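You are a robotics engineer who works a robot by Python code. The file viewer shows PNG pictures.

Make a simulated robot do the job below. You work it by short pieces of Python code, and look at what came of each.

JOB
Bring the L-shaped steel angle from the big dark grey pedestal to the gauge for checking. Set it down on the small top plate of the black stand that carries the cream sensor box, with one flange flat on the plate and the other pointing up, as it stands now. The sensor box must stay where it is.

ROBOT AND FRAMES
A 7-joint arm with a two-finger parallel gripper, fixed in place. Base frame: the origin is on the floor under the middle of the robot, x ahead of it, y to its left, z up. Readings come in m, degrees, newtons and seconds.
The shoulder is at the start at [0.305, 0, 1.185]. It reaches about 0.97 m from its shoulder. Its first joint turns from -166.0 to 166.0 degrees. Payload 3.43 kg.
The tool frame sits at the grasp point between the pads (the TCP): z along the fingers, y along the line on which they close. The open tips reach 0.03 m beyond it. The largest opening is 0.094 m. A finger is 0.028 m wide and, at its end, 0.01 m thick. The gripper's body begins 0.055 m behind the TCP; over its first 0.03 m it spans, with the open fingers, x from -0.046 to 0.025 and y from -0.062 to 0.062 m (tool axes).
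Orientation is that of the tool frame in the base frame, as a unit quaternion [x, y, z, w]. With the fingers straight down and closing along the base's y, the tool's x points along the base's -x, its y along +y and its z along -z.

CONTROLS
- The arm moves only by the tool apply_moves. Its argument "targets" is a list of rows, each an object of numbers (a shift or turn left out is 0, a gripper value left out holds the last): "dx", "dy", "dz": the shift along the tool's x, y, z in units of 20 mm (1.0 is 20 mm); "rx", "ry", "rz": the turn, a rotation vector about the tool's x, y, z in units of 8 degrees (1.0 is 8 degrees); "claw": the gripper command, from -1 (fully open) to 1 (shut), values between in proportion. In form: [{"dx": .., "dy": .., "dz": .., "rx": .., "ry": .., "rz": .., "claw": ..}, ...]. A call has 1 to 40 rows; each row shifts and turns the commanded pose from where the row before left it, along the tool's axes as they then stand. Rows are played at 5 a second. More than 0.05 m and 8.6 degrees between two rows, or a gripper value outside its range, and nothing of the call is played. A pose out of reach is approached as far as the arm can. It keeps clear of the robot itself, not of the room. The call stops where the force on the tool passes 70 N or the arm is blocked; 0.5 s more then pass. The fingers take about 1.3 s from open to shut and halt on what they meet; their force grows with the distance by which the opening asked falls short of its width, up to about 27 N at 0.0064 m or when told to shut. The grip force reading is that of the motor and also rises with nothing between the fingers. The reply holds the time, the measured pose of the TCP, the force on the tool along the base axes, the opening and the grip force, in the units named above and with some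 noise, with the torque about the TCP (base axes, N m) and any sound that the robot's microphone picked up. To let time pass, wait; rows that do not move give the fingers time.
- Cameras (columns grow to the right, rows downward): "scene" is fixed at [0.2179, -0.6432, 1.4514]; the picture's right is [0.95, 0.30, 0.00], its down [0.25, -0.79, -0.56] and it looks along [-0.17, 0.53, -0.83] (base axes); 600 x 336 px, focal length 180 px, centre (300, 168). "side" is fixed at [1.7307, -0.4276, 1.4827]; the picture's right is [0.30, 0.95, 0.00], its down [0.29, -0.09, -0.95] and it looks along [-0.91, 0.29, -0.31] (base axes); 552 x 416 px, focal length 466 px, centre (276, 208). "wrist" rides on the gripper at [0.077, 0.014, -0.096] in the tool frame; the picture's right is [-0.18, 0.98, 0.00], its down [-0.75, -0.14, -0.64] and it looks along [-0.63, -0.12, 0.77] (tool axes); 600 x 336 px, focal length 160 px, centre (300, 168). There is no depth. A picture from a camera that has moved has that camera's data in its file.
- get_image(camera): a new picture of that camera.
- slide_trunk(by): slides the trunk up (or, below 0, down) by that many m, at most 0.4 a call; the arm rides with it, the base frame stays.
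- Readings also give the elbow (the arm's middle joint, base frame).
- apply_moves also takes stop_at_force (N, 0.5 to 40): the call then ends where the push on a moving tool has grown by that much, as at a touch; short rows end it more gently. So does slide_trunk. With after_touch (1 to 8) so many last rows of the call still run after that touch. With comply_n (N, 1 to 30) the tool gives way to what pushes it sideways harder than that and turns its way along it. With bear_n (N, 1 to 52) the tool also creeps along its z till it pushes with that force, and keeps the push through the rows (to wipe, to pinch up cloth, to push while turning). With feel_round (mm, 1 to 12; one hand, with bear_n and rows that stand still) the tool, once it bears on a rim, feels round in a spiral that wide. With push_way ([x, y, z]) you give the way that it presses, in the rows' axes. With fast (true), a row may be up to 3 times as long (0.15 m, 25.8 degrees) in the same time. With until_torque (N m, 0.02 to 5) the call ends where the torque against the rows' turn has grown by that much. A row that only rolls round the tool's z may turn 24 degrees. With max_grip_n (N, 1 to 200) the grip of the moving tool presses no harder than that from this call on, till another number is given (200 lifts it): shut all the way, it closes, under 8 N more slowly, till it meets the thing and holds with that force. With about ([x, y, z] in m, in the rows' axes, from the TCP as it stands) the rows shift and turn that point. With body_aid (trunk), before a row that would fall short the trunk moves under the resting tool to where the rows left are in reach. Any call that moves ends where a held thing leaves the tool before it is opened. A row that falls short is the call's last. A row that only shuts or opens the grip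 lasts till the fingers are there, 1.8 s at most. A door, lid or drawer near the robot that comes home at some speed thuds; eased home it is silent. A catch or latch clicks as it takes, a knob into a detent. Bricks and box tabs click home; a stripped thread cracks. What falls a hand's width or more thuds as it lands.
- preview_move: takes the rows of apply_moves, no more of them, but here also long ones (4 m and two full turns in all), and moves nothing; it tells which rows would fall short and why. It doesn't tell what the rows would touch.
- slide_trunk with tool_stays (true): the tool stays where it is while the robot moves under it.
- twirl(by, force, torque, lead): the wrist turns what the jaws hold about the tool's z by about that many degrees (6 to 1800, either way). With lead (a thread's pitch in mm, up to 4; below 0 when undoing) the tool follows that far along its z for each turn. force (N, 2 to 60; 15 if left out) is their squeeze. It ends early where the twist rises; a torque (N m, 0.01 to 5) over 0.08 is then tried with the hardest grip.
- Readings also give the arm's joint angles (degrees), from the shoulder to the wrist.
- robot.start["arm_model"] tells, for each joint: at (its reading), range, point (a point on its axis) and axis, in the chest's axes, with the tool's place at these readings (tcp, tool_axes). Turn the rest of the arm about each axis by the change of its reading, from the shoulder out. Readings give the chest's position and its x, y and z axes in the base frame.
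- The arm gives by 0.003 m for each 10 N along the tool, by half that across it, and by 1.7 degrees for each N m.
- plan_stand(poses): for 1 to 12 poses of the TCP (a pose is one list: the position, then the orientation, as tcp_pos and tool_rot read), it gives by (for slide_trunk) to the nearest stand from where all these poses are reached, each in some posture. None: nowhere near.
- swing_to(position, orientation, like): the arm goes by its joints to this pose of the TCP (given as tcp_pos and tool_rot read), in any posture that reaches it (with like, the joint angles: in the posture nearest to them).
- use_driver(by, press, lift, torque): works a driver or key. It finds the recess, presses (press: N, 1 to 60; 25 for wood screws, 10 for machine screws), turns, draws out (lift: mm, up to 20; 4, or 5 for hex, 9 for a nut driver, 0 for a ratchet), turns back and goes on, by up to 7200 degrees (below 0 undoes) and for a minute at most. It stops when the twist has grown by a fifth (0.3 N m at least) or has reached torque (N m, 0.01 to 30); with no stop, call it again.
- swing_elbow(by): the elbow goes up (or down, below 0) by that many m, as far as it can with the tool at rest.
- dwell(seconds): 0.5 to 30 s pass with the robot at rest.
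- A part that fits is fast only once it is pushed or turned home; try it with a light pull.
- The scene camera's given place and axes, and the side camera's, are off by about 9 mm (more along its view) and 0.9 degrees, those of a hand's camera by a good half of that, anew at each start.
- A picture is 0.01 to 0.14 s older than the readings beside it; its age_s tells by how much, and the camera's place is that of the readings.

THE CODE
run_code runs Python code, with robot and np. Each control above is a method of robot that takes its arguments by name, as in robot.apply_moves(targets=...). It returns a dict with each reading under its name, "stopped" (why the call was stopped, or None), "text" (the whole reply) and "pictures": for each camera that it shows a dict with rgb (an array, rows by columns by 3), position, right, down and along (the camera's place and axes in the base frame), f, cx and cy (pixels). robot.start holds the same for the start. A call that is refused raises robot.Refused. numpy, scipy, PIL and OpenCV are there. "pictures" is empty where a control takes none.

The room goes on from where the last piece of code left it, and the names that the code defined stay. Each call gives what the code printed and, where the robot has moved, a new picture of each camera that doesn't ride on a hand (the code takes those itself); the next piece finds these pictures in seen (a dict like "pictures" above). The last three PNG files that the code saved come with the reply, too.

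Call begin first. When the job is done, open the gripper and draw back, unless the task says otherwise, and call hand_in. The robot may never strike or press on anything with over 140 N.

Request:
begin()

```text
The code runs in /workdir/runs/start0.
time_s: 0.0
tcp_pos: [0.6611, 0.2184, 1.2119]
tool_rot: [0.0, 1.0, -0.001, 0.0]
ft_force: [-0.3, 0.5, 0.6]
moment: [0.01, -0.01, 0.02]
grip_width: 0.0938
gripper_force: 0.1
joint angles: [19.4, 97.0, -58.2, 114.7, 111.3, -115.2, 102.0]
elbow: [0.6894, -0.0974, 1.2522]
trunk travel left (down, up): [-0.3, 0.19]
chest position: [0.3063, 0.001, 1.1831]
chest axes: [[1.0, 0.0004, -0.0016], [-0.0004, 1.0, -0.0003], [0.0016, 0.0003, 1.0]]
at 0 s; pictures: scene, side
```

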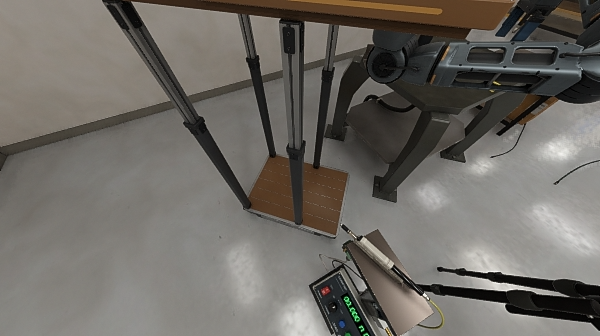

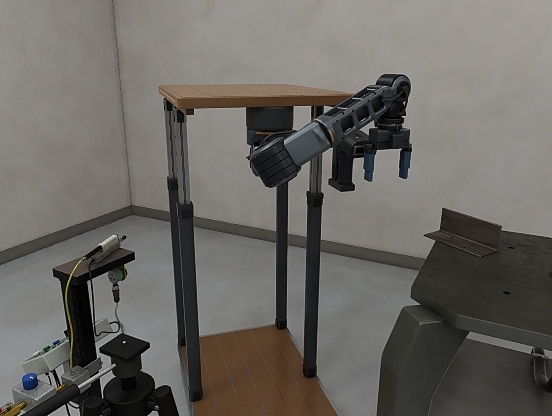

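```python
import numpy as np, json
from PIL import Image
print({k:(v if k not in('pictures',) else list(v.keys())) for k,v in robot.start.items()})
def save(p,name,scale=2,crop=None):
    im=Image.fromarray(np.asarray(p['rgb']).astype(np.uint8))
    if crop: im=im.crop(crop)
    im=im.resize((int(im.width*scale),int(im.height*scale)),Image.LANCZOS); im.save(name)
P={}
for c in ['scene','side','wrist']:
    r=robot.get_image(camera=c); P[c]=r['pictures'][c]; save(P[c],c+'.png',2.5)
    print(c,{k:v for k,v in P[c].items() if k!='rgb'})
```

```text
{'stopped': None, 'text': 'time_s: 0.0\ntcp_pos: [0.6611, 0.2184, 1.2119]\ntool_rot: [0.0, 1.0, -0.001, 0.0]\nft_force: [-0.3, 0.5, 0.6]\nmoment: [0.01, -0.01, 0.02]\ngrip_width: 0.0938\ngripper_force: 0.1\njoint angles: [19.4, 97.0, -58.2, 114.7, 111.3, -115.2, 102.0]\nelbow: [0.6894, -0.0974, 1.2522]\ntrunk travel left (down, up): [-0.3, 0.19]\nchest position: [0.3063, 0.001, 1.1831]\nchest axes: [[1.0, 0.0004, -0.0016], [-0.0004, 1.0, -0.0003], [0.0016, 0.0003, 1.0]]', 'time_s': 0.0, 'tcp_pos': [0.6611, 0.2184, 1.2119], 'tool_rot': [0.0, 1.0, -0.001, 0.0], 'ft_force': [-0.3, 0.5, 0.6], 'moment': [0.01, -0.01, 0.02], 'grip_width': 0.0938, 'gripper_force': 0.1, 'joint angles': [19.4, 97.0, -58.2, 114.7, 111.3, -115.2, 102.0], 'elbow': [0.6894, -0.0974, 1.2522], 'trunk travel left (down, up)': [-0.3, 0.19], 'chest position': [0.3063, 0.001, 1.1831], 'chest axes': [[1.0, 0.0004, -0.0016], [-0.0004, 1.0, -0.0003], [0.0016, 0.0003, 1.0]], 'pictures': ['scene', 'wrist', 'side'], 'arm_model': {'at': [19.43, 96.97, -58.15, 114.71, 111.29, -115.16, 102.03], 'range': [[-164.0, 164.0], [-84.0, 124.0], [-147.0, 147.0], [2.0, 147.0], [-164.0, 164.0], [-115.0, 115.0], [-172.0, 172.0]], 'point': [[-0.0021, -0.0003, 0.1013], [-0.0019, -0.0003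, 0.0013], [0.1112, -0.0402, 0.0162], [0.3837, -0.1012, 0.0713], [0.3988, 0.0016, 0.1327], [0.3526, 0.2166, 0.236], [0.3527, 0.2166, 0.166]], 'axis': [[0.0016, 0.0003, -1.0], [-0.3326, -0.9431, -0.0008], [0.9359, -0.3302, 0.1228], [-0.2741, -0.4635, 0.8426], [-0.1902, 0.885, 0.425], [0.9779, 0.2091, 0.0023], [0.0022, 0.0003, -1.0]], 'slides': [False, False, False, False, False, False, False], 'tcp': [0.353, 0.2167, 0.031], 'tool_axes': [[-1.0, -0.0007, -0.0022], [-0.0007, 1.0, 0.0003], [0.0022, 0.0003, -1.0]]}}
scene {'position': array([ 0.2179, -0.6432,  1.4514]), 'right': array([0.9528, 0.3037, 0.    ]), 'down': array([ 0.2524, -0.7919, -0.556 ]), 'along': array([-0.1689,  0.5297, -0.8312]), 'f': 180.2, 'cx': 300.0, 'cy': 168.0, 'age_s': 0.042}
side {'position': array([ 1.7307, -0.4276,  1.4827]), 'right': array([0.3047, 0.9524, 0.    ]), 'down': array([ 0.2908, -0.093 , -0.9523]), 'along': array([-0.907 ,  0.2902, -0.3053]), 'f': 465.8, 'cx': 276.0, 'cy': 208.0, 'age_s': 0.037}
wrist {'position': array([0.5857, 0.2309, 1.308 ]), 'right': array([1.831e-01, 9.831e-01, 3.000e-04]), 'down': array([ 0.7547, -0.1408,  0.6408]), 'along': array([ 0.63  , -0.117 , -0.7677]), 'f': 160.1, 'cx': 300.0, 'cy': 168.0, 'age_s': 0.049}
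at 0 s; pictures: scene.png, side.png, wrist.png
```

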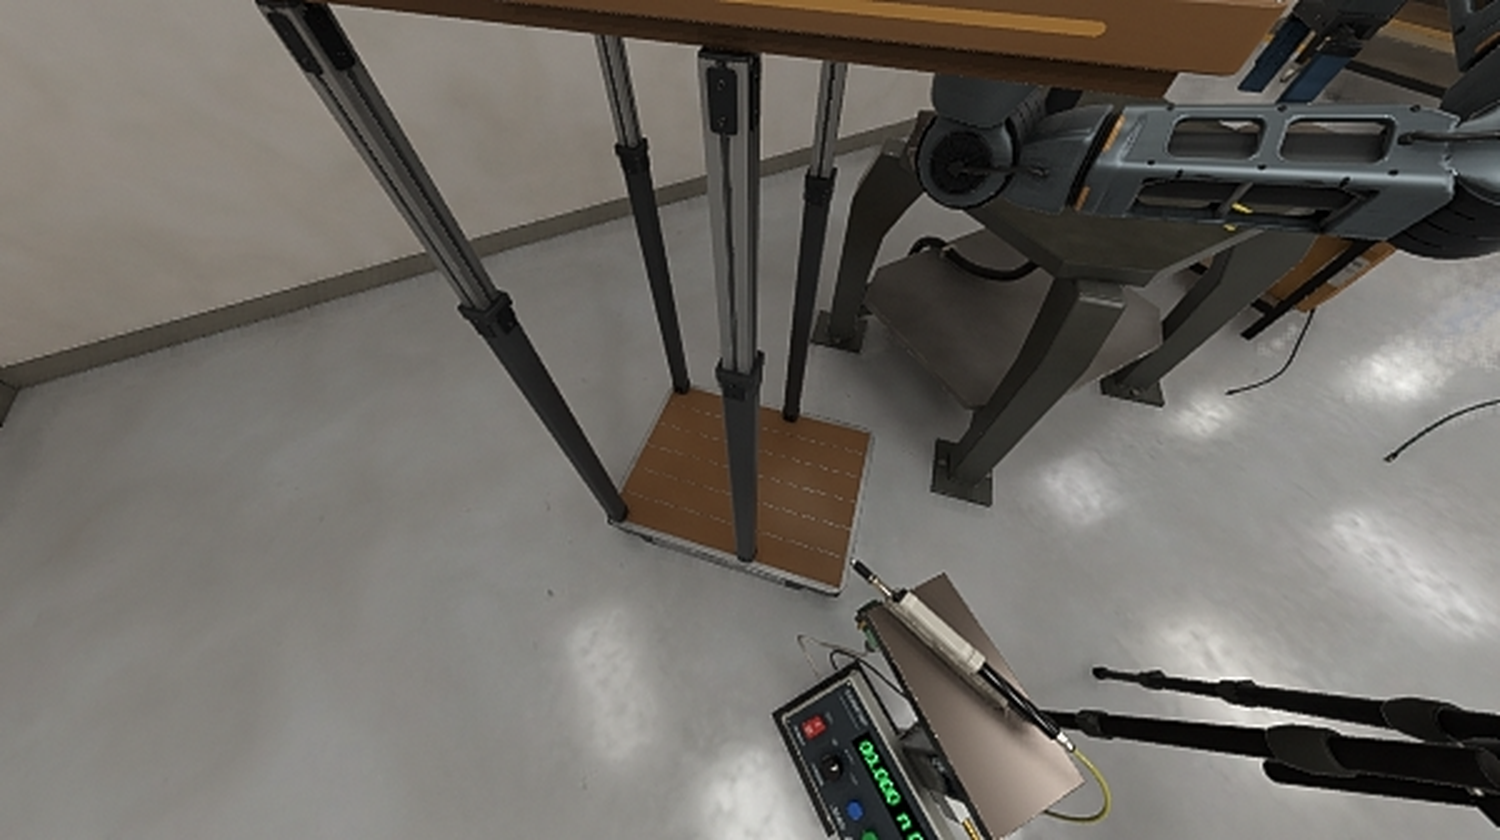

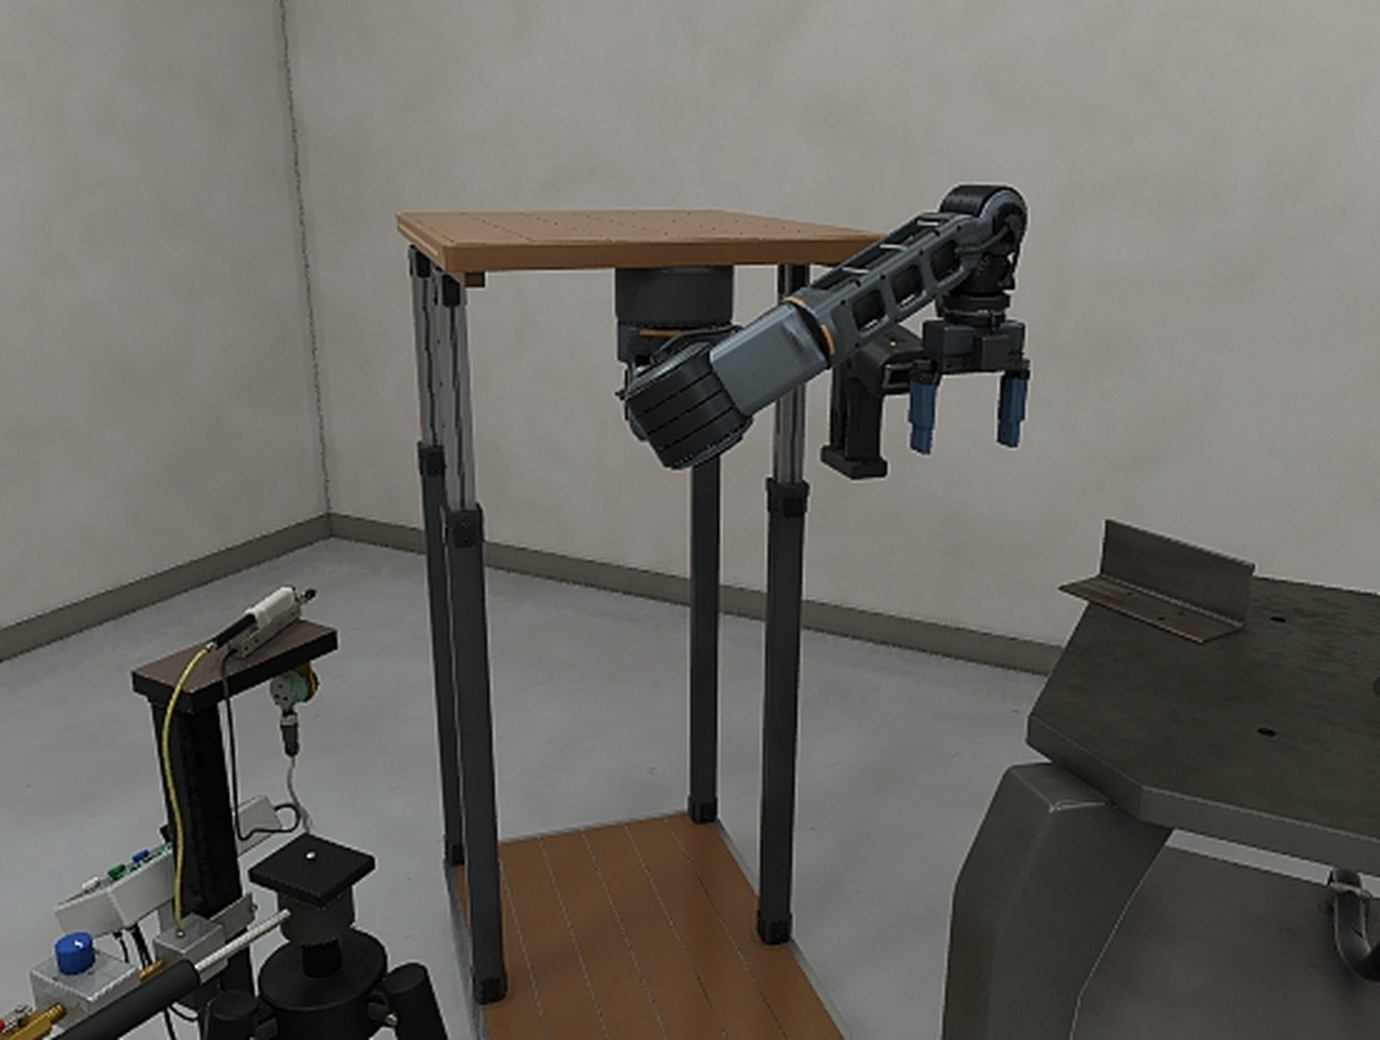

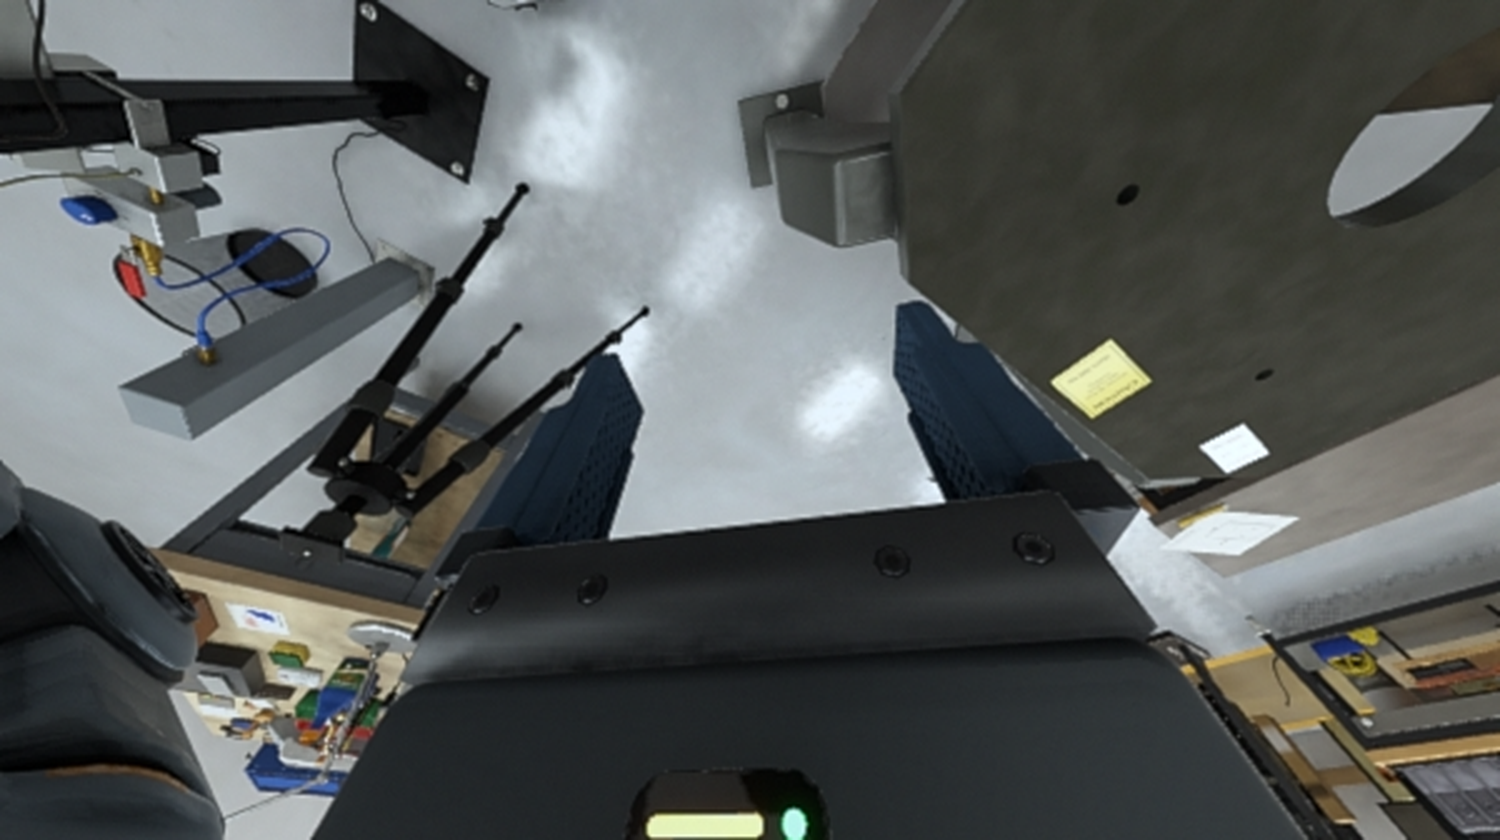

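```python
from scipy.spatial.transform import Rotation as R
def ray(p,u,v):
    d=np.array(p['along'])+np.array(p['right'])*(u-p['cx'])/p['f']+np.array(p['down'])*(v-p['cy'])/p['f']
    return np.array(p['position']),d/np.linalg.norm(d)
def tri(obs):
    A=np.zeros((3,3));b=np.zeros(3);rs=[]
    for p,u,v in obs:
        o,d=ray(p,u,v);M=np.eye(3)-np.outer(d,d);A+=M;b+=M@o;rs.append((o,M))
    x=np.linalg.solve(A,b)
    return x.round(4),[round(float(np.linalg.norm(M@(x-o))),4) for o,M in rs]
def onz(p,u,v,z):
    o,d=ray(p,u,v);return (o+d*(z-o[2])/d[2]).round(4)
def proj(p,X):
    d=np.array(X)-p['position'];a=d@p['along']
    return np.array([p['cx']+p['f']*(d@p['right'])/a,p['cy']+p['f']*(d@p['down'])/a])
s=2.5
print('hole',tri([(P['side'],1266/s,732/s),(P['wrist'],1128/s,194/s)]))
print('corner',tri([(P['side'],1029/s,717/s),(P['wrist'],903/s,92/s)]))
print('corner2',tri([(P['side'],1141/s,790/s),(P['wrist'],910/s,283/s)]))
print('sensor tip',tri([(P['side'],312/s,594/s),(P['scene'],856/s,565/s)]))
print('plate c',tri([(P['side'],337/s,632/s),(P['scene'],945/s,573/s)]))
print('plate c',tri([(P['side'],132/s,672/s),(P['scene'],990/s,838/s)]))
save(P['side'],'a.png',8,(410,190,530,270))
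save(P['side'],'b.png',7,(30,220,170,350))
save(P['scene'],'c.png',7,(300,210,460,336))
```

```text
hole (array([0.7483, 0.6154, 0.8156]), [0.0033, 0.0033])
corner (array([0.6164, 0.3741, 0.807 ]), [0.002, 0.002])
corner2 (array([0.8081, 0.3913, 0.8105]), [0.0032, 0.0032])
sensor tip (array([ 0.2859, -0.4669,  0.9463]), [0.0031, 0.0031])
plate c (array([ 0.3854, -0.4405,  0.932 ]), [0.0028, 0.0028])
plate c (array([ 0.437 , -0.6573,  0.9352]), [0.0025, 0.0025])
at 0 s; pictures: a.png, b.png, c.png
```

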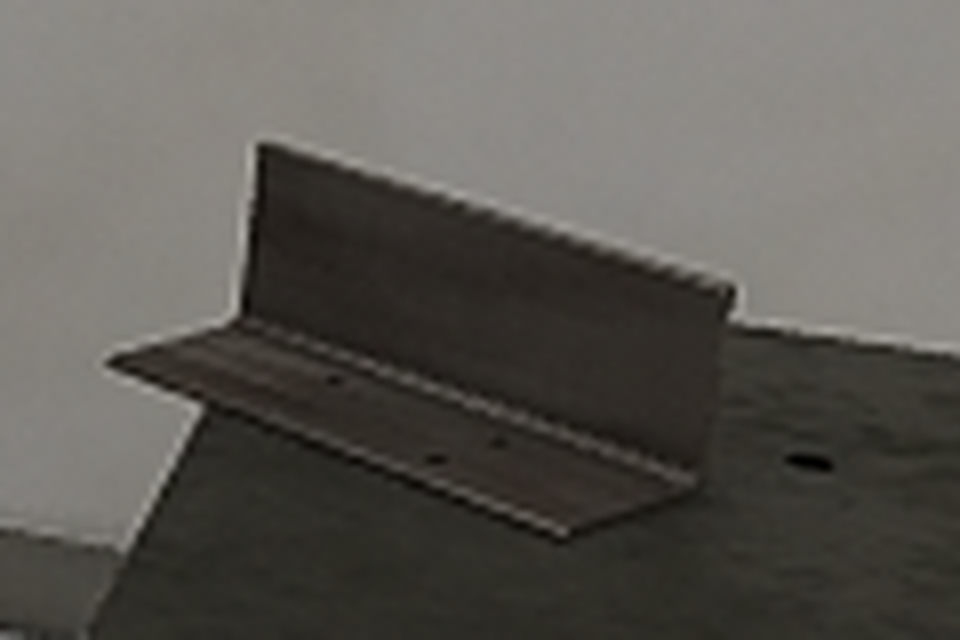

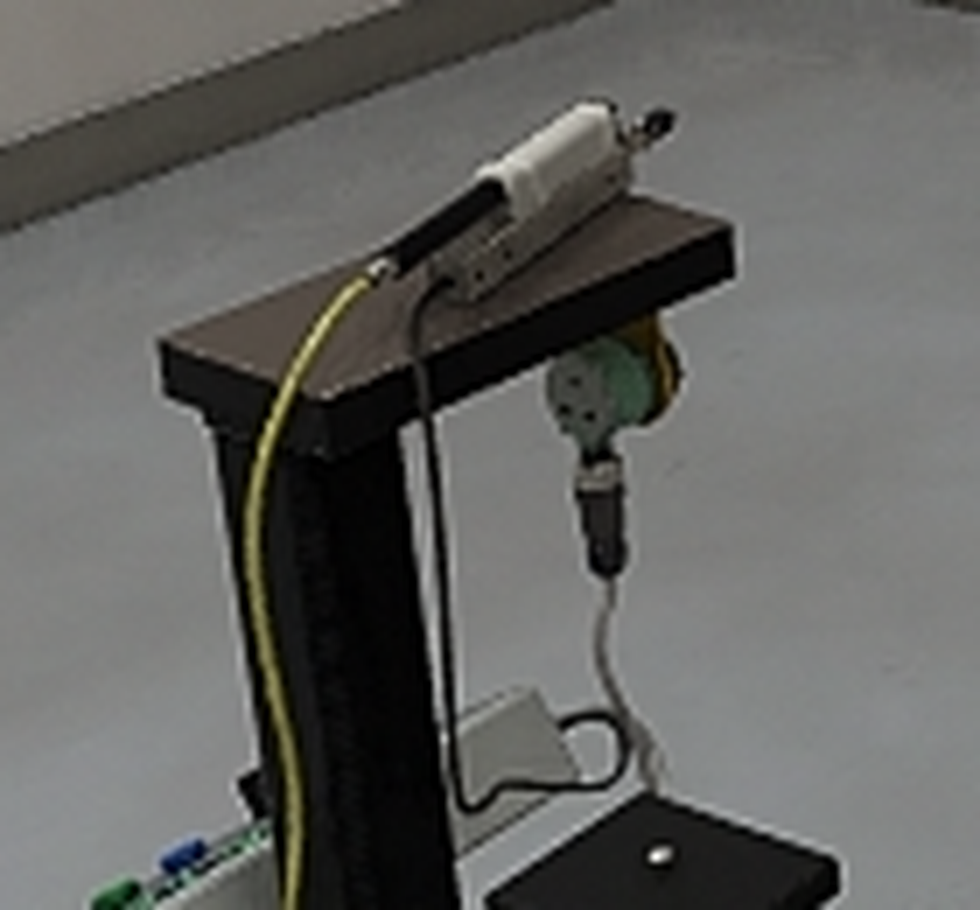

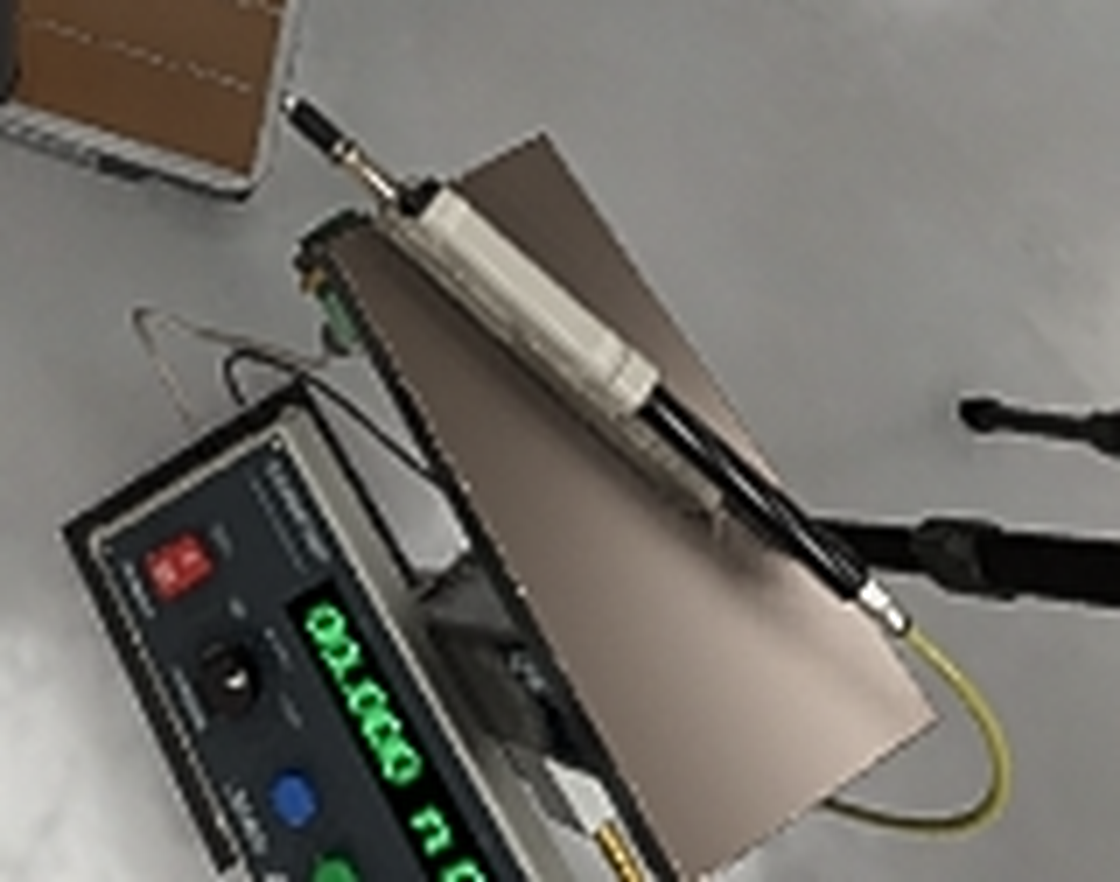

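```python
def cs(x,y): return 300+x/7,210+y/7
def cb(x,y): return 30+x/7,220+y/7
def ca(x,y): return 410+x/8,190+y/8
S,C=P['side'],P['scene']
print('plate A',tri([(S,*cb(733,225)),(C,*cs(543,133))]))
print('plate B',tri([(S,*cb(325,400)),(C,*cs(937,717))]))
print('plate C',tri([(S,*cb(160,343)),(C,*cs(680,885))]))
print('plate D',onz(C,*cs(325,245),0.933))
print('box top front',tri([(S,*cb(597,103)),(C,*cs(440,200))]))
print('box top rear',tri([(S,*cb(492,175)),(C,*cs(645,395))]))
print('conn',tri([(S,*cb(380,270)),(C,*cs(880,605))]))
for n,q in dict(tl=(105,362),bl=(243,322),tr=(567,540),br=(700,487)).items(): print(n,onz(S,*ca(*q),0.815))
```

```text
plate A (array([ 0.3838, -0.4407,  0.9334]), [0.0029, 0.0029])
plate B (array([ 0.5161, -0.5915,  0.9369]), [0.0031, 0.0031])
plate C (array([ 0.4391, -0.6578,  0.9355]), [0.0033, 0.0033])
plate D [ 0.3074 -0.5124  0.933 ]
box top front (array([ 0.3362, -0.4924,  0.9774]), [0.0036, 0.0036])
box top rear (array([ 0.4081, -0.5332,  0.9773]), [0.0045, 0.0045])
conn (array([ 0.4814, -0.5707,  0.9721]), [0.0034, 0.0034])
tl [0.2626 0.6554 0.815 ]
bl [0.2354 0.756  0.815 ]
tr [0.5118 0.7209 0.815 ]
br [0.4812 0.8205 0.815 ]
at 0 s; pictures: none, as the robot has not moved
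```

```python
state={'r':robot.start}
def pose():
    r=state['r'];return np.array(r['tcp_pos']),R.from_quat(r['tool_rot'])
def rows_to(p1,R1,p0=None,R0=None,step=0.03,astep=6,claw=None):
    if p0 is None: p0,R0=pose()
    p1=np.array(p1,float)
    rv=(R0.inv()*R1).as_rotvec()
    n=max(1,int(np.ceil(max(np.linalg.norm(p1-p0)/step,np.degrees(np.linalg.norm(rv))/astep))))
    rows=[];Rc=R0
    for i in range(n):
        d=Rc.inv().apply((p1-p0)/n)/0.02; t=np.degrees(rv/n)/8
        row=dict(dx=d[0],dy=d[1],dz=d[2],rx=t[0],ry=t[1],rz=t[2])
        row={k:float(v) for k,v in row.items()}
        if claw is not None: row['claw']=claw
        rows.append(row);Rc=Rc*R.from_rotvec(rv/n)
    return rows
def brief(r):
    print('stop',r['stopped'],'| p',r['tcp_pos'],'q',r['tool_rot'],'F',r['ft_force'],'M',r['moment'],'w',r['grip_width'],r['gripper_force'],'\n  j',r['joint angles'],'elb',r['elbow'],'chest',r['chest position'],'t',r['time_s'])
def go(p1,R1,step=0.03,astep=6,claw=None,**kw):
    rows=rows_to(p1,R1,step=step,astep=astep,claw=claw)
    for i in range(0,len(rows),40):
        r=robot.apply_moves(targets=rows[i:i+40],**kw);state['r']=r
        if r['stopped']: break
    brief(r);return r
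def pv(p1,R1):
    print(robot.preview_move(targets=rows_to(p1,R1,step=0.045,astep=8)[:40])['text'])
def down(yaw,tilt=0,roll=0):
    # yaw: heading of tool -x (camera's look direction); tilt: fingers lean toward the heading
    return R.from_euler('z',yaw,degrees=True)*R.from_euler('y',-tilt,degrees=True)*R.from_euler('x',roll,degrees=True)*R.from_quat([0,1,0,0])
def shot(name,cam='wrist',scale=2.5):
    r=robot.get_image(camera=cam);p=r['pictures'][cam];P[name]=p;save(p,name+'.png',scale);return p
print(down(90,20).as_matrix().round(2))
pv([0.5,0.52,1.13],down(100,0))
pv([0.5,0.52,1.13],down(100,-10))
print(tri([(S,487/s,995/s),(C,747/s,555/s)]),tri([(S,773/s,935/s),(C,790/s,417/s)]),tri([(S,703/s,815/s),(C,682/s,388/s)]))
print(tri([(S,455/s,250/s),(C,1283/s,8/s)]))
```

```text
[[-0.   -1.    0.  ]
 [-0.94  0.    0.34]
 [-0.34 -0.   -0.94]]
every row is in reach
would fall short: row 13 (row 13: the arm would meet the robot's body; short by 0.023 m and 6.0 degrees; another posture of the arm reaches the last pose; with body_aid the robot looks for a place from which the rows are in reach)
(array([ 0.0858, -0.2584,  0.1269]), [0.0006, 0.0006]) (array([0.0798, 0.2592, 0.1215]), [0.0006, 0.0006]) (array([-0.3375,  0.2638,  0.121 ]), [0.0005, 0.0005])
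(array([ 0.3857, -0.2719,  1.375 ]), [0.0021, 0.0021])
at 0 s; pictures: scene, side
```

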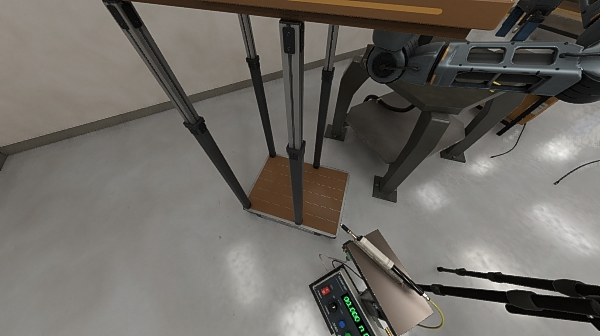

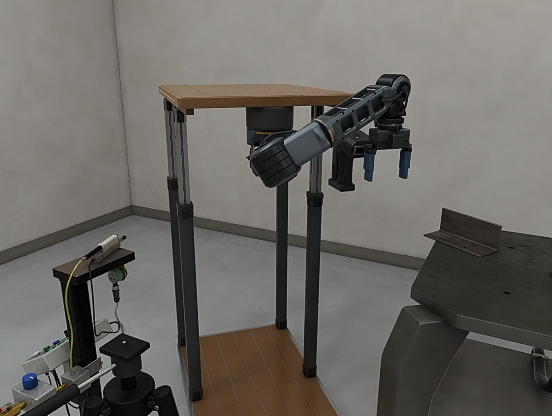

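```python
go([0.5,0.52,1.13],down(100,0))
shot('w1');shot('s1','side')
```

```text
stop None | p [0.4997, 0.5187, 1.132] q [0.765, -0.644, 0.001, -0.001] F [0.2, 0.1, -0.6] M [-0.01, 0.01, -0.01] w 0.0938 0.2 
  j [-24.9, 99.9, -77.6, 94.6, 100.8, -101.4, 21.9] elb [0.6471, 0.201, 1.264] chest [0.3063, 0.0015, 1.184] t 4.7
at 5 s; pictures: scene, side, w1.png, s1.png
```

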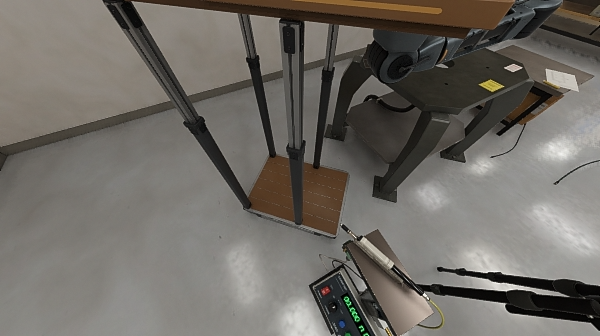

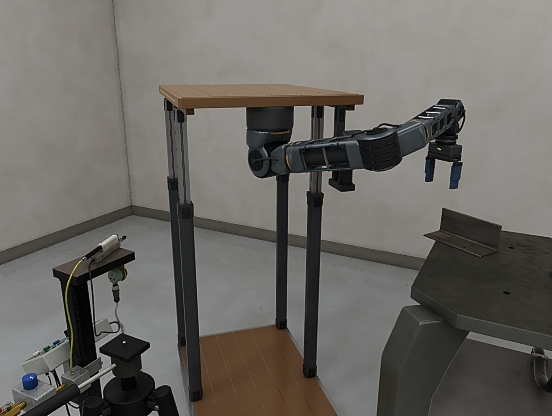

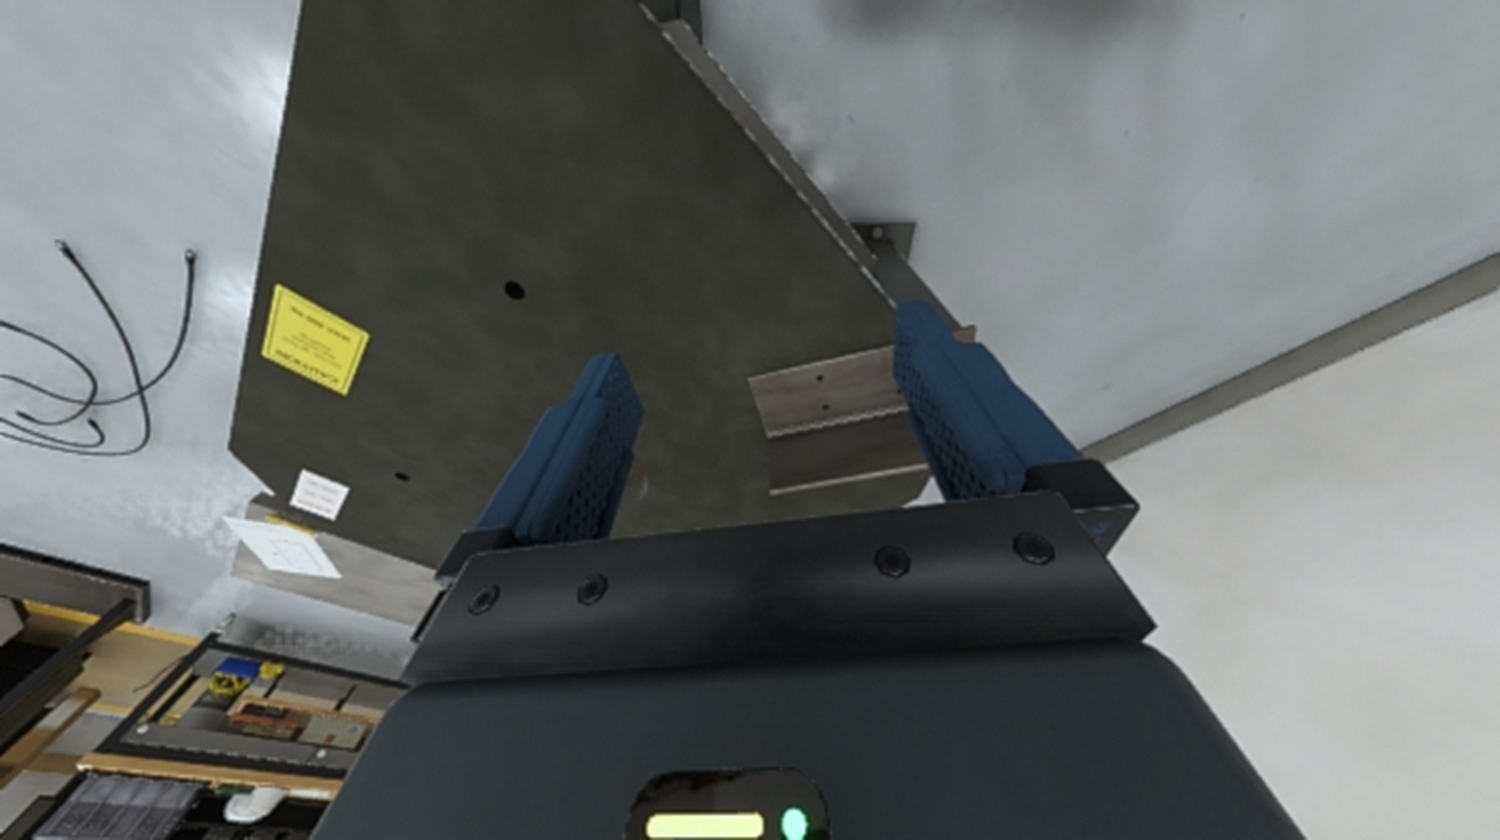

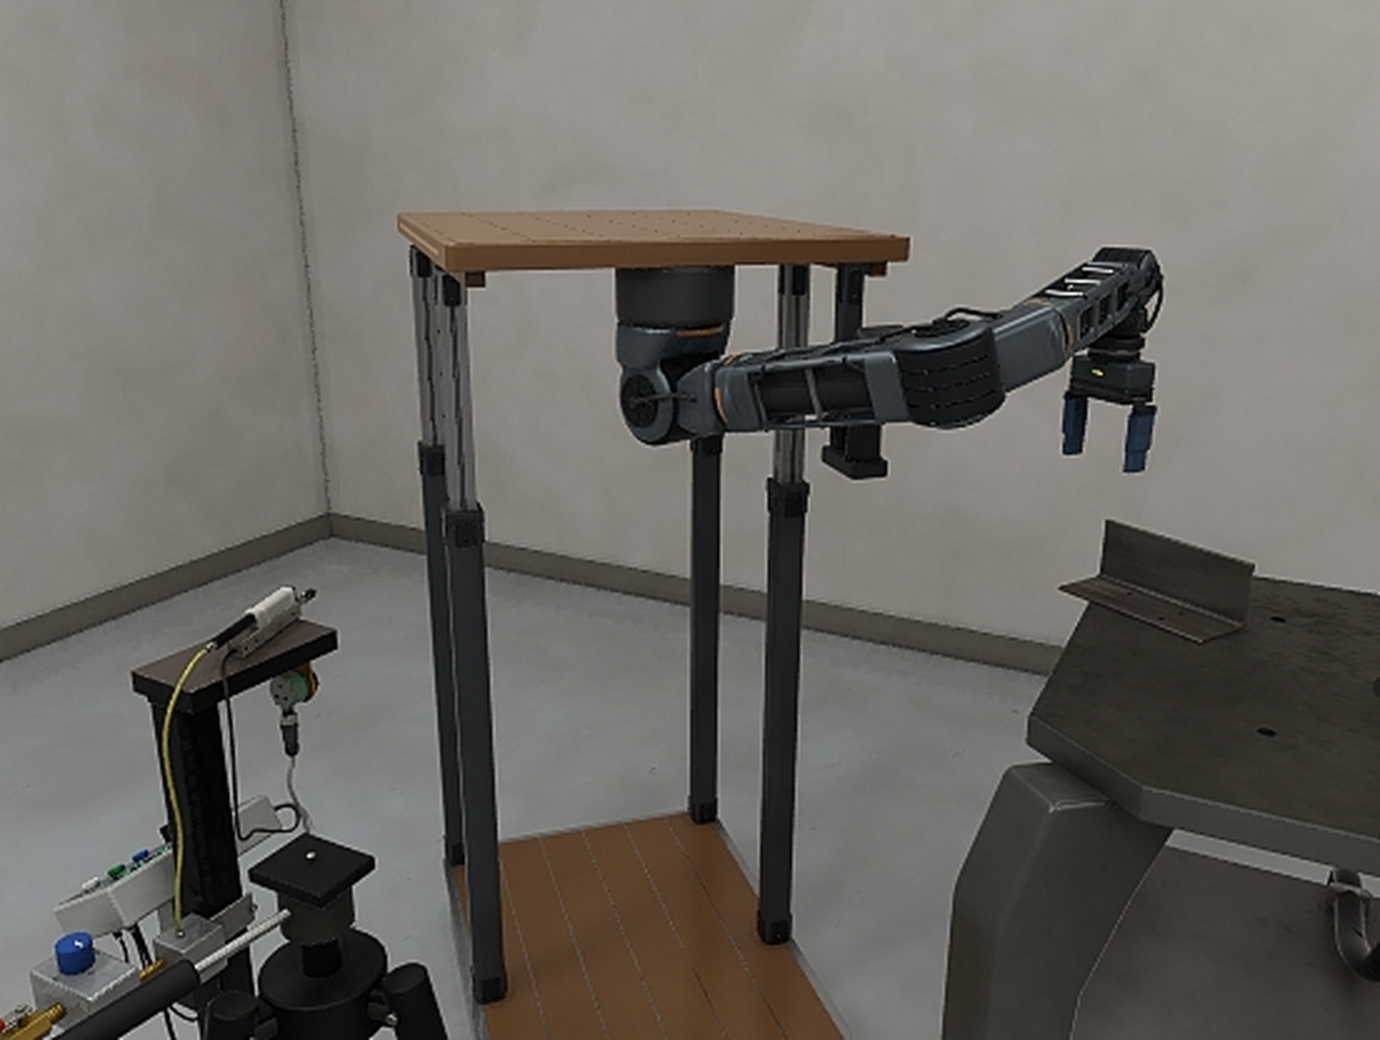

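```python
pv([0.39,0.68,1.06],down(100,28))
go([0.39,0.68,1.06],down(100,28))
shot('w2');shot('s2','side')
```

```text
would fall short: row 3, 4, 5 (row 3: the arm would meet the robot's body; short by 0.03 m and 4.0 degrees; another posture of the arm reaches the last pose; with body_aid the robot looks for a place from which the rows are in reach)
stop None | p [0.4522, 0.5845, 1.0997] q [0.762, -0.64, -0.079, -0.067] F [0.8, -0.1, -0.5] M [0.0, 0.01, 0.03] w 0.0938 0.1 
  j [-29.7, 112.5, -96.8, 94.3, 107.5, -71.1, 22.3] elb [0.6119, 0.2188, 1.3369] chest [0.3073, 0.0017, 1.1848] t 6.4
at 6 s; pictures: scene, side, w2.png, s2.png
```

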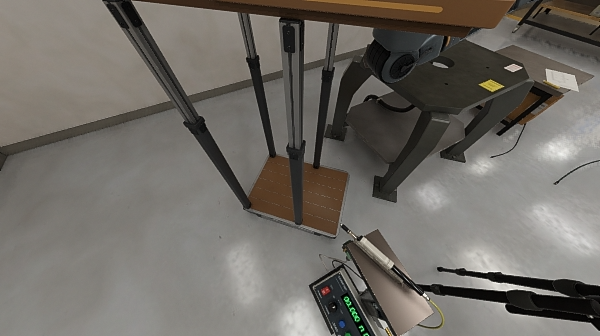

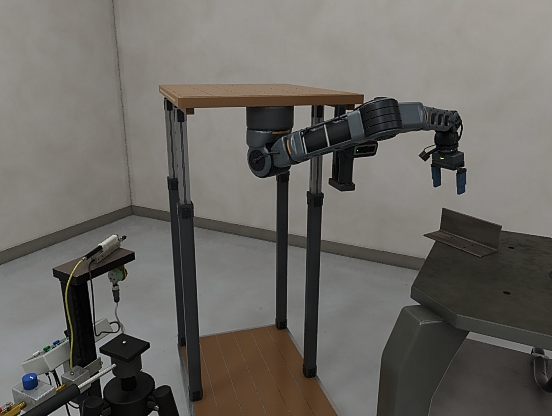

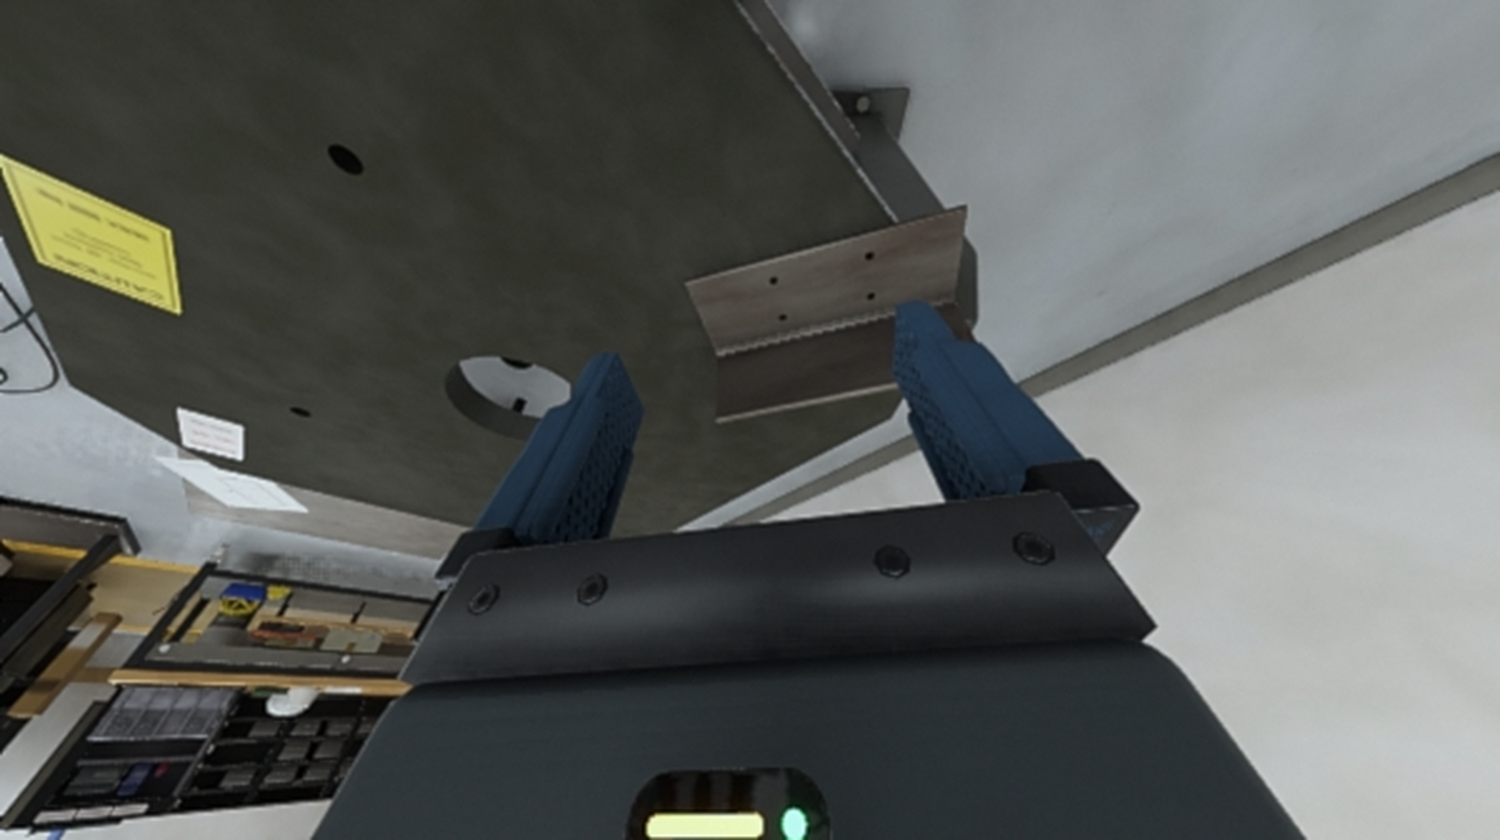

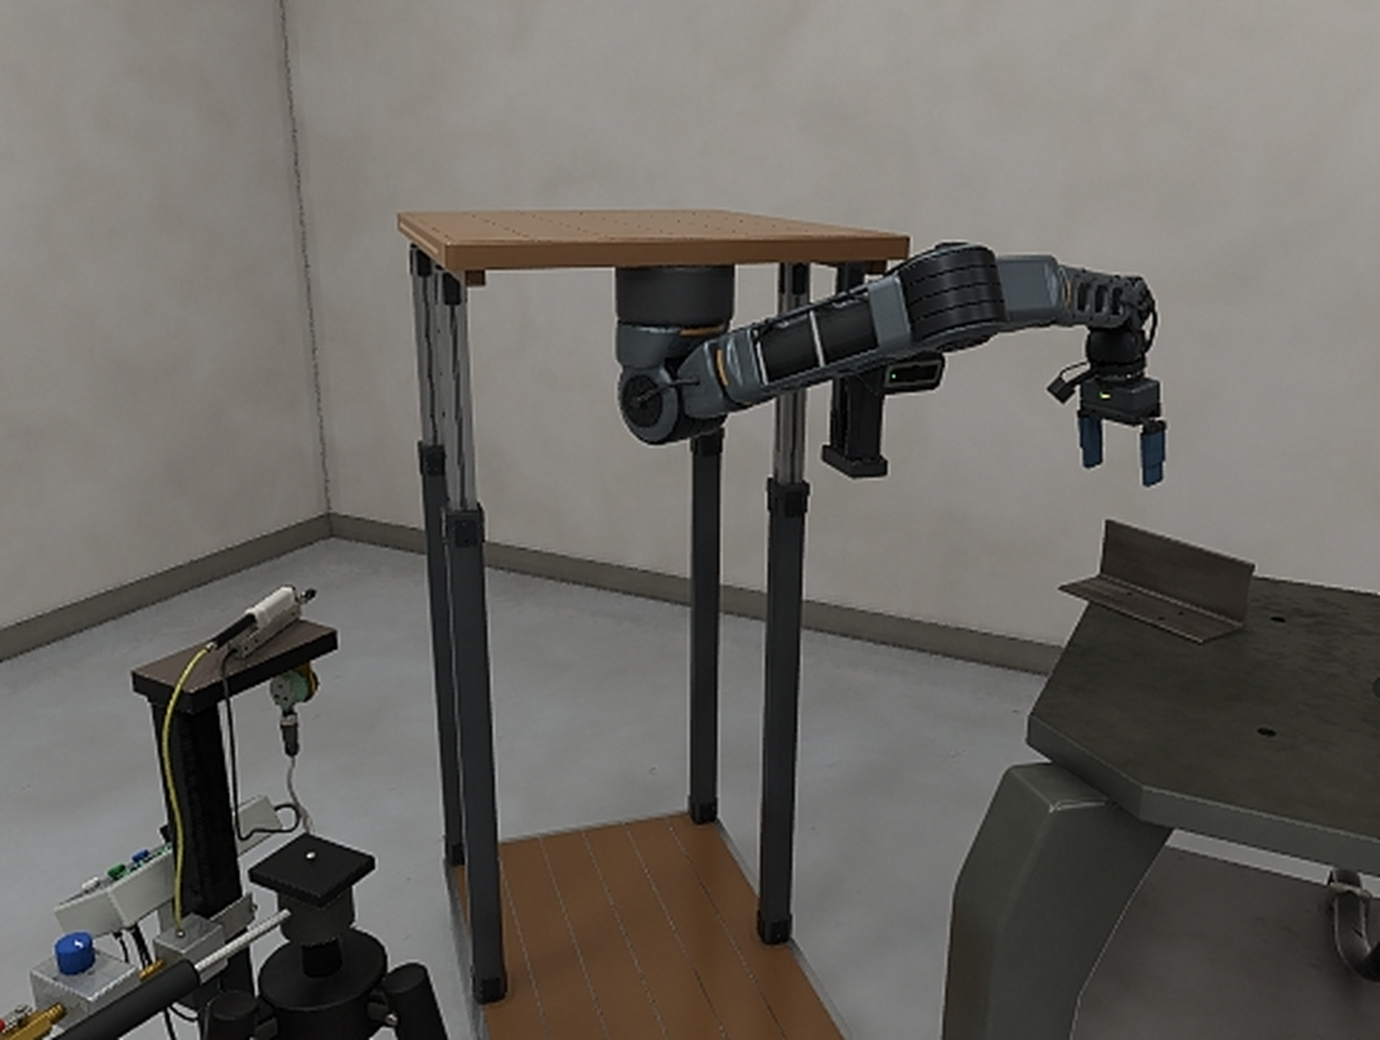

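```python
print(state['r']['text'])
W1,W2=P['w1'],P['w2']
def d(x,y): return x/2.5,y/2.5
print('toe +x',tri([(S,*ca(567,537)),(W1,*d(749,379)),(W2,*d(685,283))]))
print('toe -x',tri([(S,*ca(105,360)),(W1,*d(975,325)),(W2,*d(966,206))]))
print('heel +x',tri([(S,*ca(697,482)),(W1,*d(767,436)),(W2,*d(717,356))]))
print('top +x',tri([(S,*ca(733,289)),(W1,*d(770,493)),(W2,*d(716,421))]))
print('heel -x',tri([(S,*ca(245,320)),(W2,*d(953,301))]))
print('hole',tri([(P['side'],1266/s,732/s),(P['wrist'],1128/s,194/s),(W1,*d(514,290)),(W2,*d(345,159))]))
print(json.dumps(robot.start['arm_model']))
```

```text
time_s: 6.4
tcp_pos: [0.4522, 0.5845, 1.0997]
tool_rot: [0.762, -0.64, -0.079, -0.067]
ft_force: [0.8, -0.1, -0.5]
moment: [0.0, 0.01, 0.03]
grip_width: 0.0938
gripper_force: 0.1
joint angles: [-29.7, 112.5, -96.8, 94.3, 107.5, -71.1, 22.3]
elbow: [0.6119, 0.2188, 1.3369]
out of reach, approached as far as the arm can: row 4 (row 4: the arm would meet the robot's body; short by 0.03 m and 4.0 degrees)
joints allow a turn about the tool's z of: [60.0, 0.0]
trunk travel left (down, up): [-0.3, 0.19]
chest position: [0.3073, 0.0017, 1.1848]
chest axes: [[1.0, -0.0002, -0.0014], [0.0002, 1.0, -0.0011], [0.0014, 0.0011, 1.0]]
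toe +x (array([0.5066, 0.7235, 0.8134]), [0.0017, 0.0022, 0.0015])
toe -x (array([0.2488, 0.657 , 0.8112]), [0.0069, 0.0036, 0.0033])
heel +x (array([0.4816, 0.8174, 0.8178]), [0.0005, 0.0019, 0.0014])
top +x (array([0.481 , 0.8231, 0.9121]), [0.0018, 0.001, 0.0021])
heel -x (array([0.2195, 0.7626, 0.8088]), [0.0057, 0.0057])
hole (array([0.7505, 0.6072, 0.8193]), [0.0031, 0.0079, 0.0041, 0.0029])
{"at": [19.43, 96.97, -58.15, 114.71, 111.29, -115.16, 102.03], "range": [[-164.0, 164.0], [-84.0, 124.0], [-147.0, 147.0], [2.0, 147.0], [-164.0, 164.0], [-115.0, 115.0], [-172.0, 172.0]], "point": [[-0.0021, -0.0003, 0.1013], [-0.0019, -0.0003, 0.0013], [0.1112, -0.0402, 0.0162], [0.3837, -0.1012, 0.0713], [0.3988, 0.0016, 0.1327], [0.3526, 0.2166, 0.236], [0.3527, 0.2166, 0.166]], "axis": [[0.0016, 0.0003, -1.0], [-0.3326, -0.9431, -0.0008], [0.9359, -0.3302, 0.1228], [-0.2741, -0.4635, 0.8426], [-0.1902, 0.885, 0.425], [0.9779, 0.2091, 0.0023], [0.0022, 0.0003, -1.0]], "slides": [false, false, false, false, false, false, false], "tcp": [0.353, 0.2167, 0.031], "tool_axes": [[-1.0, -0.0007, -0.0022], [-0.0007, 1.0, 0.0003], [0.0022, 0.0003, -1.0]]}
at 6 s; pictures: none, as the robot has not moved
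```

```python
e=np.array([0.97,0.245,0]);e/=np.linalg.norm(e);n=np.array([-e[1],e[0],0])
mid=np.array([0.353,0.79,0.895])
def ps(poses):
    try:
        r=robot.plan_stand(poses=[[float(x) for x in list(p)+list(Q.as_quat())] for p,Q in poses]);return r['text']
    except Exception as ex: return str(ex)
for tilt in [0,20,35]:
  for roll in [0,5,10,15]:
    Q=down(14.2,tilt,roll)
    print(tilt,roll,Q.as_matrix()[:,2].round(2),ps([(mid,Q)])[:200])
```

```text
0 0 [ 0.  0. -1.] by: None
0 5 [-0.02  0.08 -1.  ] by: None
0 10 [-0.04  0.17 -0.98] by: None
0 15 [-0.06  0.25 -0.97] by: None
20 0 [ 0.33  0.08 -0.94] by: None
20 5 [ 0.31  0.17 -0.94] by: None
20 10 [ 0.28  0.25 -0.93] by: None
20 15 [ 0.26  0.33 -0.91] by: -0.1
35 0 [ 0.56  0.14 -0.82] by: None
35 5 [ 0.53  0.22 -0.82] by: None
35 10 [ 0.51  0.31 -0.81] by: None
35 15 [ 0.47  0.39 -0.79] by: -0.1
at 6 s; pictures: scene, side
```

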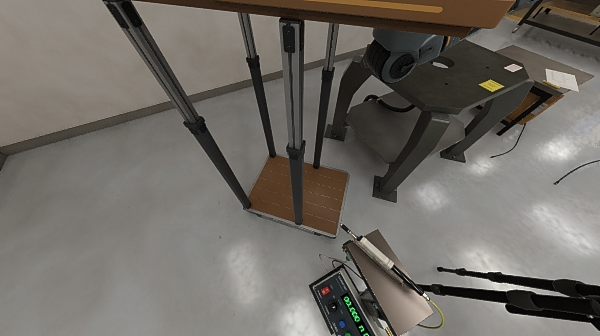

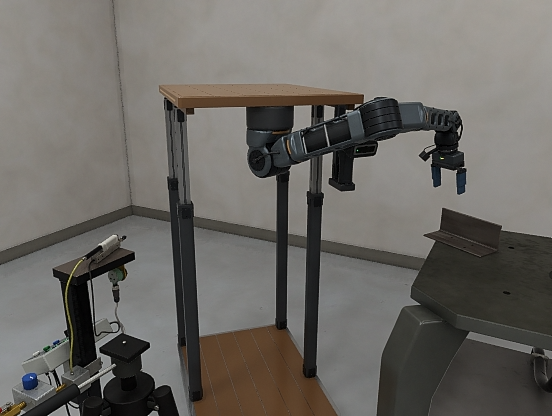

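```python
AM=robot.start['arm_model']
def fk(q,chest=np.zeros(3)):
    T=np.eye(4);pts=[]
    for i in range(7):
        a=np.array(AM['axis'][i]);a=a/np.linalg.norm(a);p=np.array(AM['point'][i])
        pts.append(T[:3,:3]@p+T[:3,3]+chest)
        Rm=R.from_rotvec(a*np.radians(q[i]-AM['at'][i])).as_matrix()
        Ti=np.eye(4);Ti[:3,:3]=Rm;Ti[:3,3]=p-Rm@p;T=T@Ti
    return T[:3,:3]@np.array(AM['tcp'])+T[:3,3]+chest, T[:3,:3]@np.array(AM['tool_axes']).T, np.array(pts)
r=state['r'];print(fk(r['joint angles'],np.array(r['chest position']))[0],r['tcp_pos'])
for q4 in [2,10,20,30,40,50,60]:
    q=list(AM['at']);q[3]=q4;print(q4,np.linalg.norm(fk(q)[2][5]-fk(q)[2][1]).round(4))
for p in [(0.353,0.75),(0.353,0.73),(0.353,0.70),(0.45,0.72),(0.45,0.70),(0.5,0.70),(0.5,0.67),(0.55,0.66)]:
    print(p,np.hypot(p[0]-0.305,p[1]).round(3),ps([([p[0],p[1],0.895],down(14.2))]))
for roll in [15,20,25,30,40]:
    print(roll,ps([(mid,down(14.2,0,roll))]),ps([(mid+0.09*e,down(14.2,0,roll))]),ps([(mid-0.09*e,down(14.2,0,roll))]))
```

```text
[0.45147266 0.58531412 1.10118692] [0.4522, 0.5845, 1.0997]
2 0.7612
10 0.7639
20 0.762
30 0.7544
40 0.741
50 0.722
60 0.6976
(0.353, 0.75) 0.752 by: None
(0.353, 0.73) 0.732 by: None
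(0.353, 0.7) 0.702 by: 0.0
(0.45, 0.72) 0.734 by: None
(0.45, 0.7) 0.715 by: 0.0
(0.5, 0.7) 0.727 by: None
(0.5, 0.67) 0.698 by: 0.0
(0.55, 0.66) 0.704 by: None
15 by: None by: None by: 0.0
20 by: -0.1 by: None by: 0.0
25 by: -0.1 by: None by: -0.1
30 by: -0.1 by: None by: -0.1
40 by: -0.1 by: -0.1 by: -0.1
at 6 s; pictures: scene, side
```

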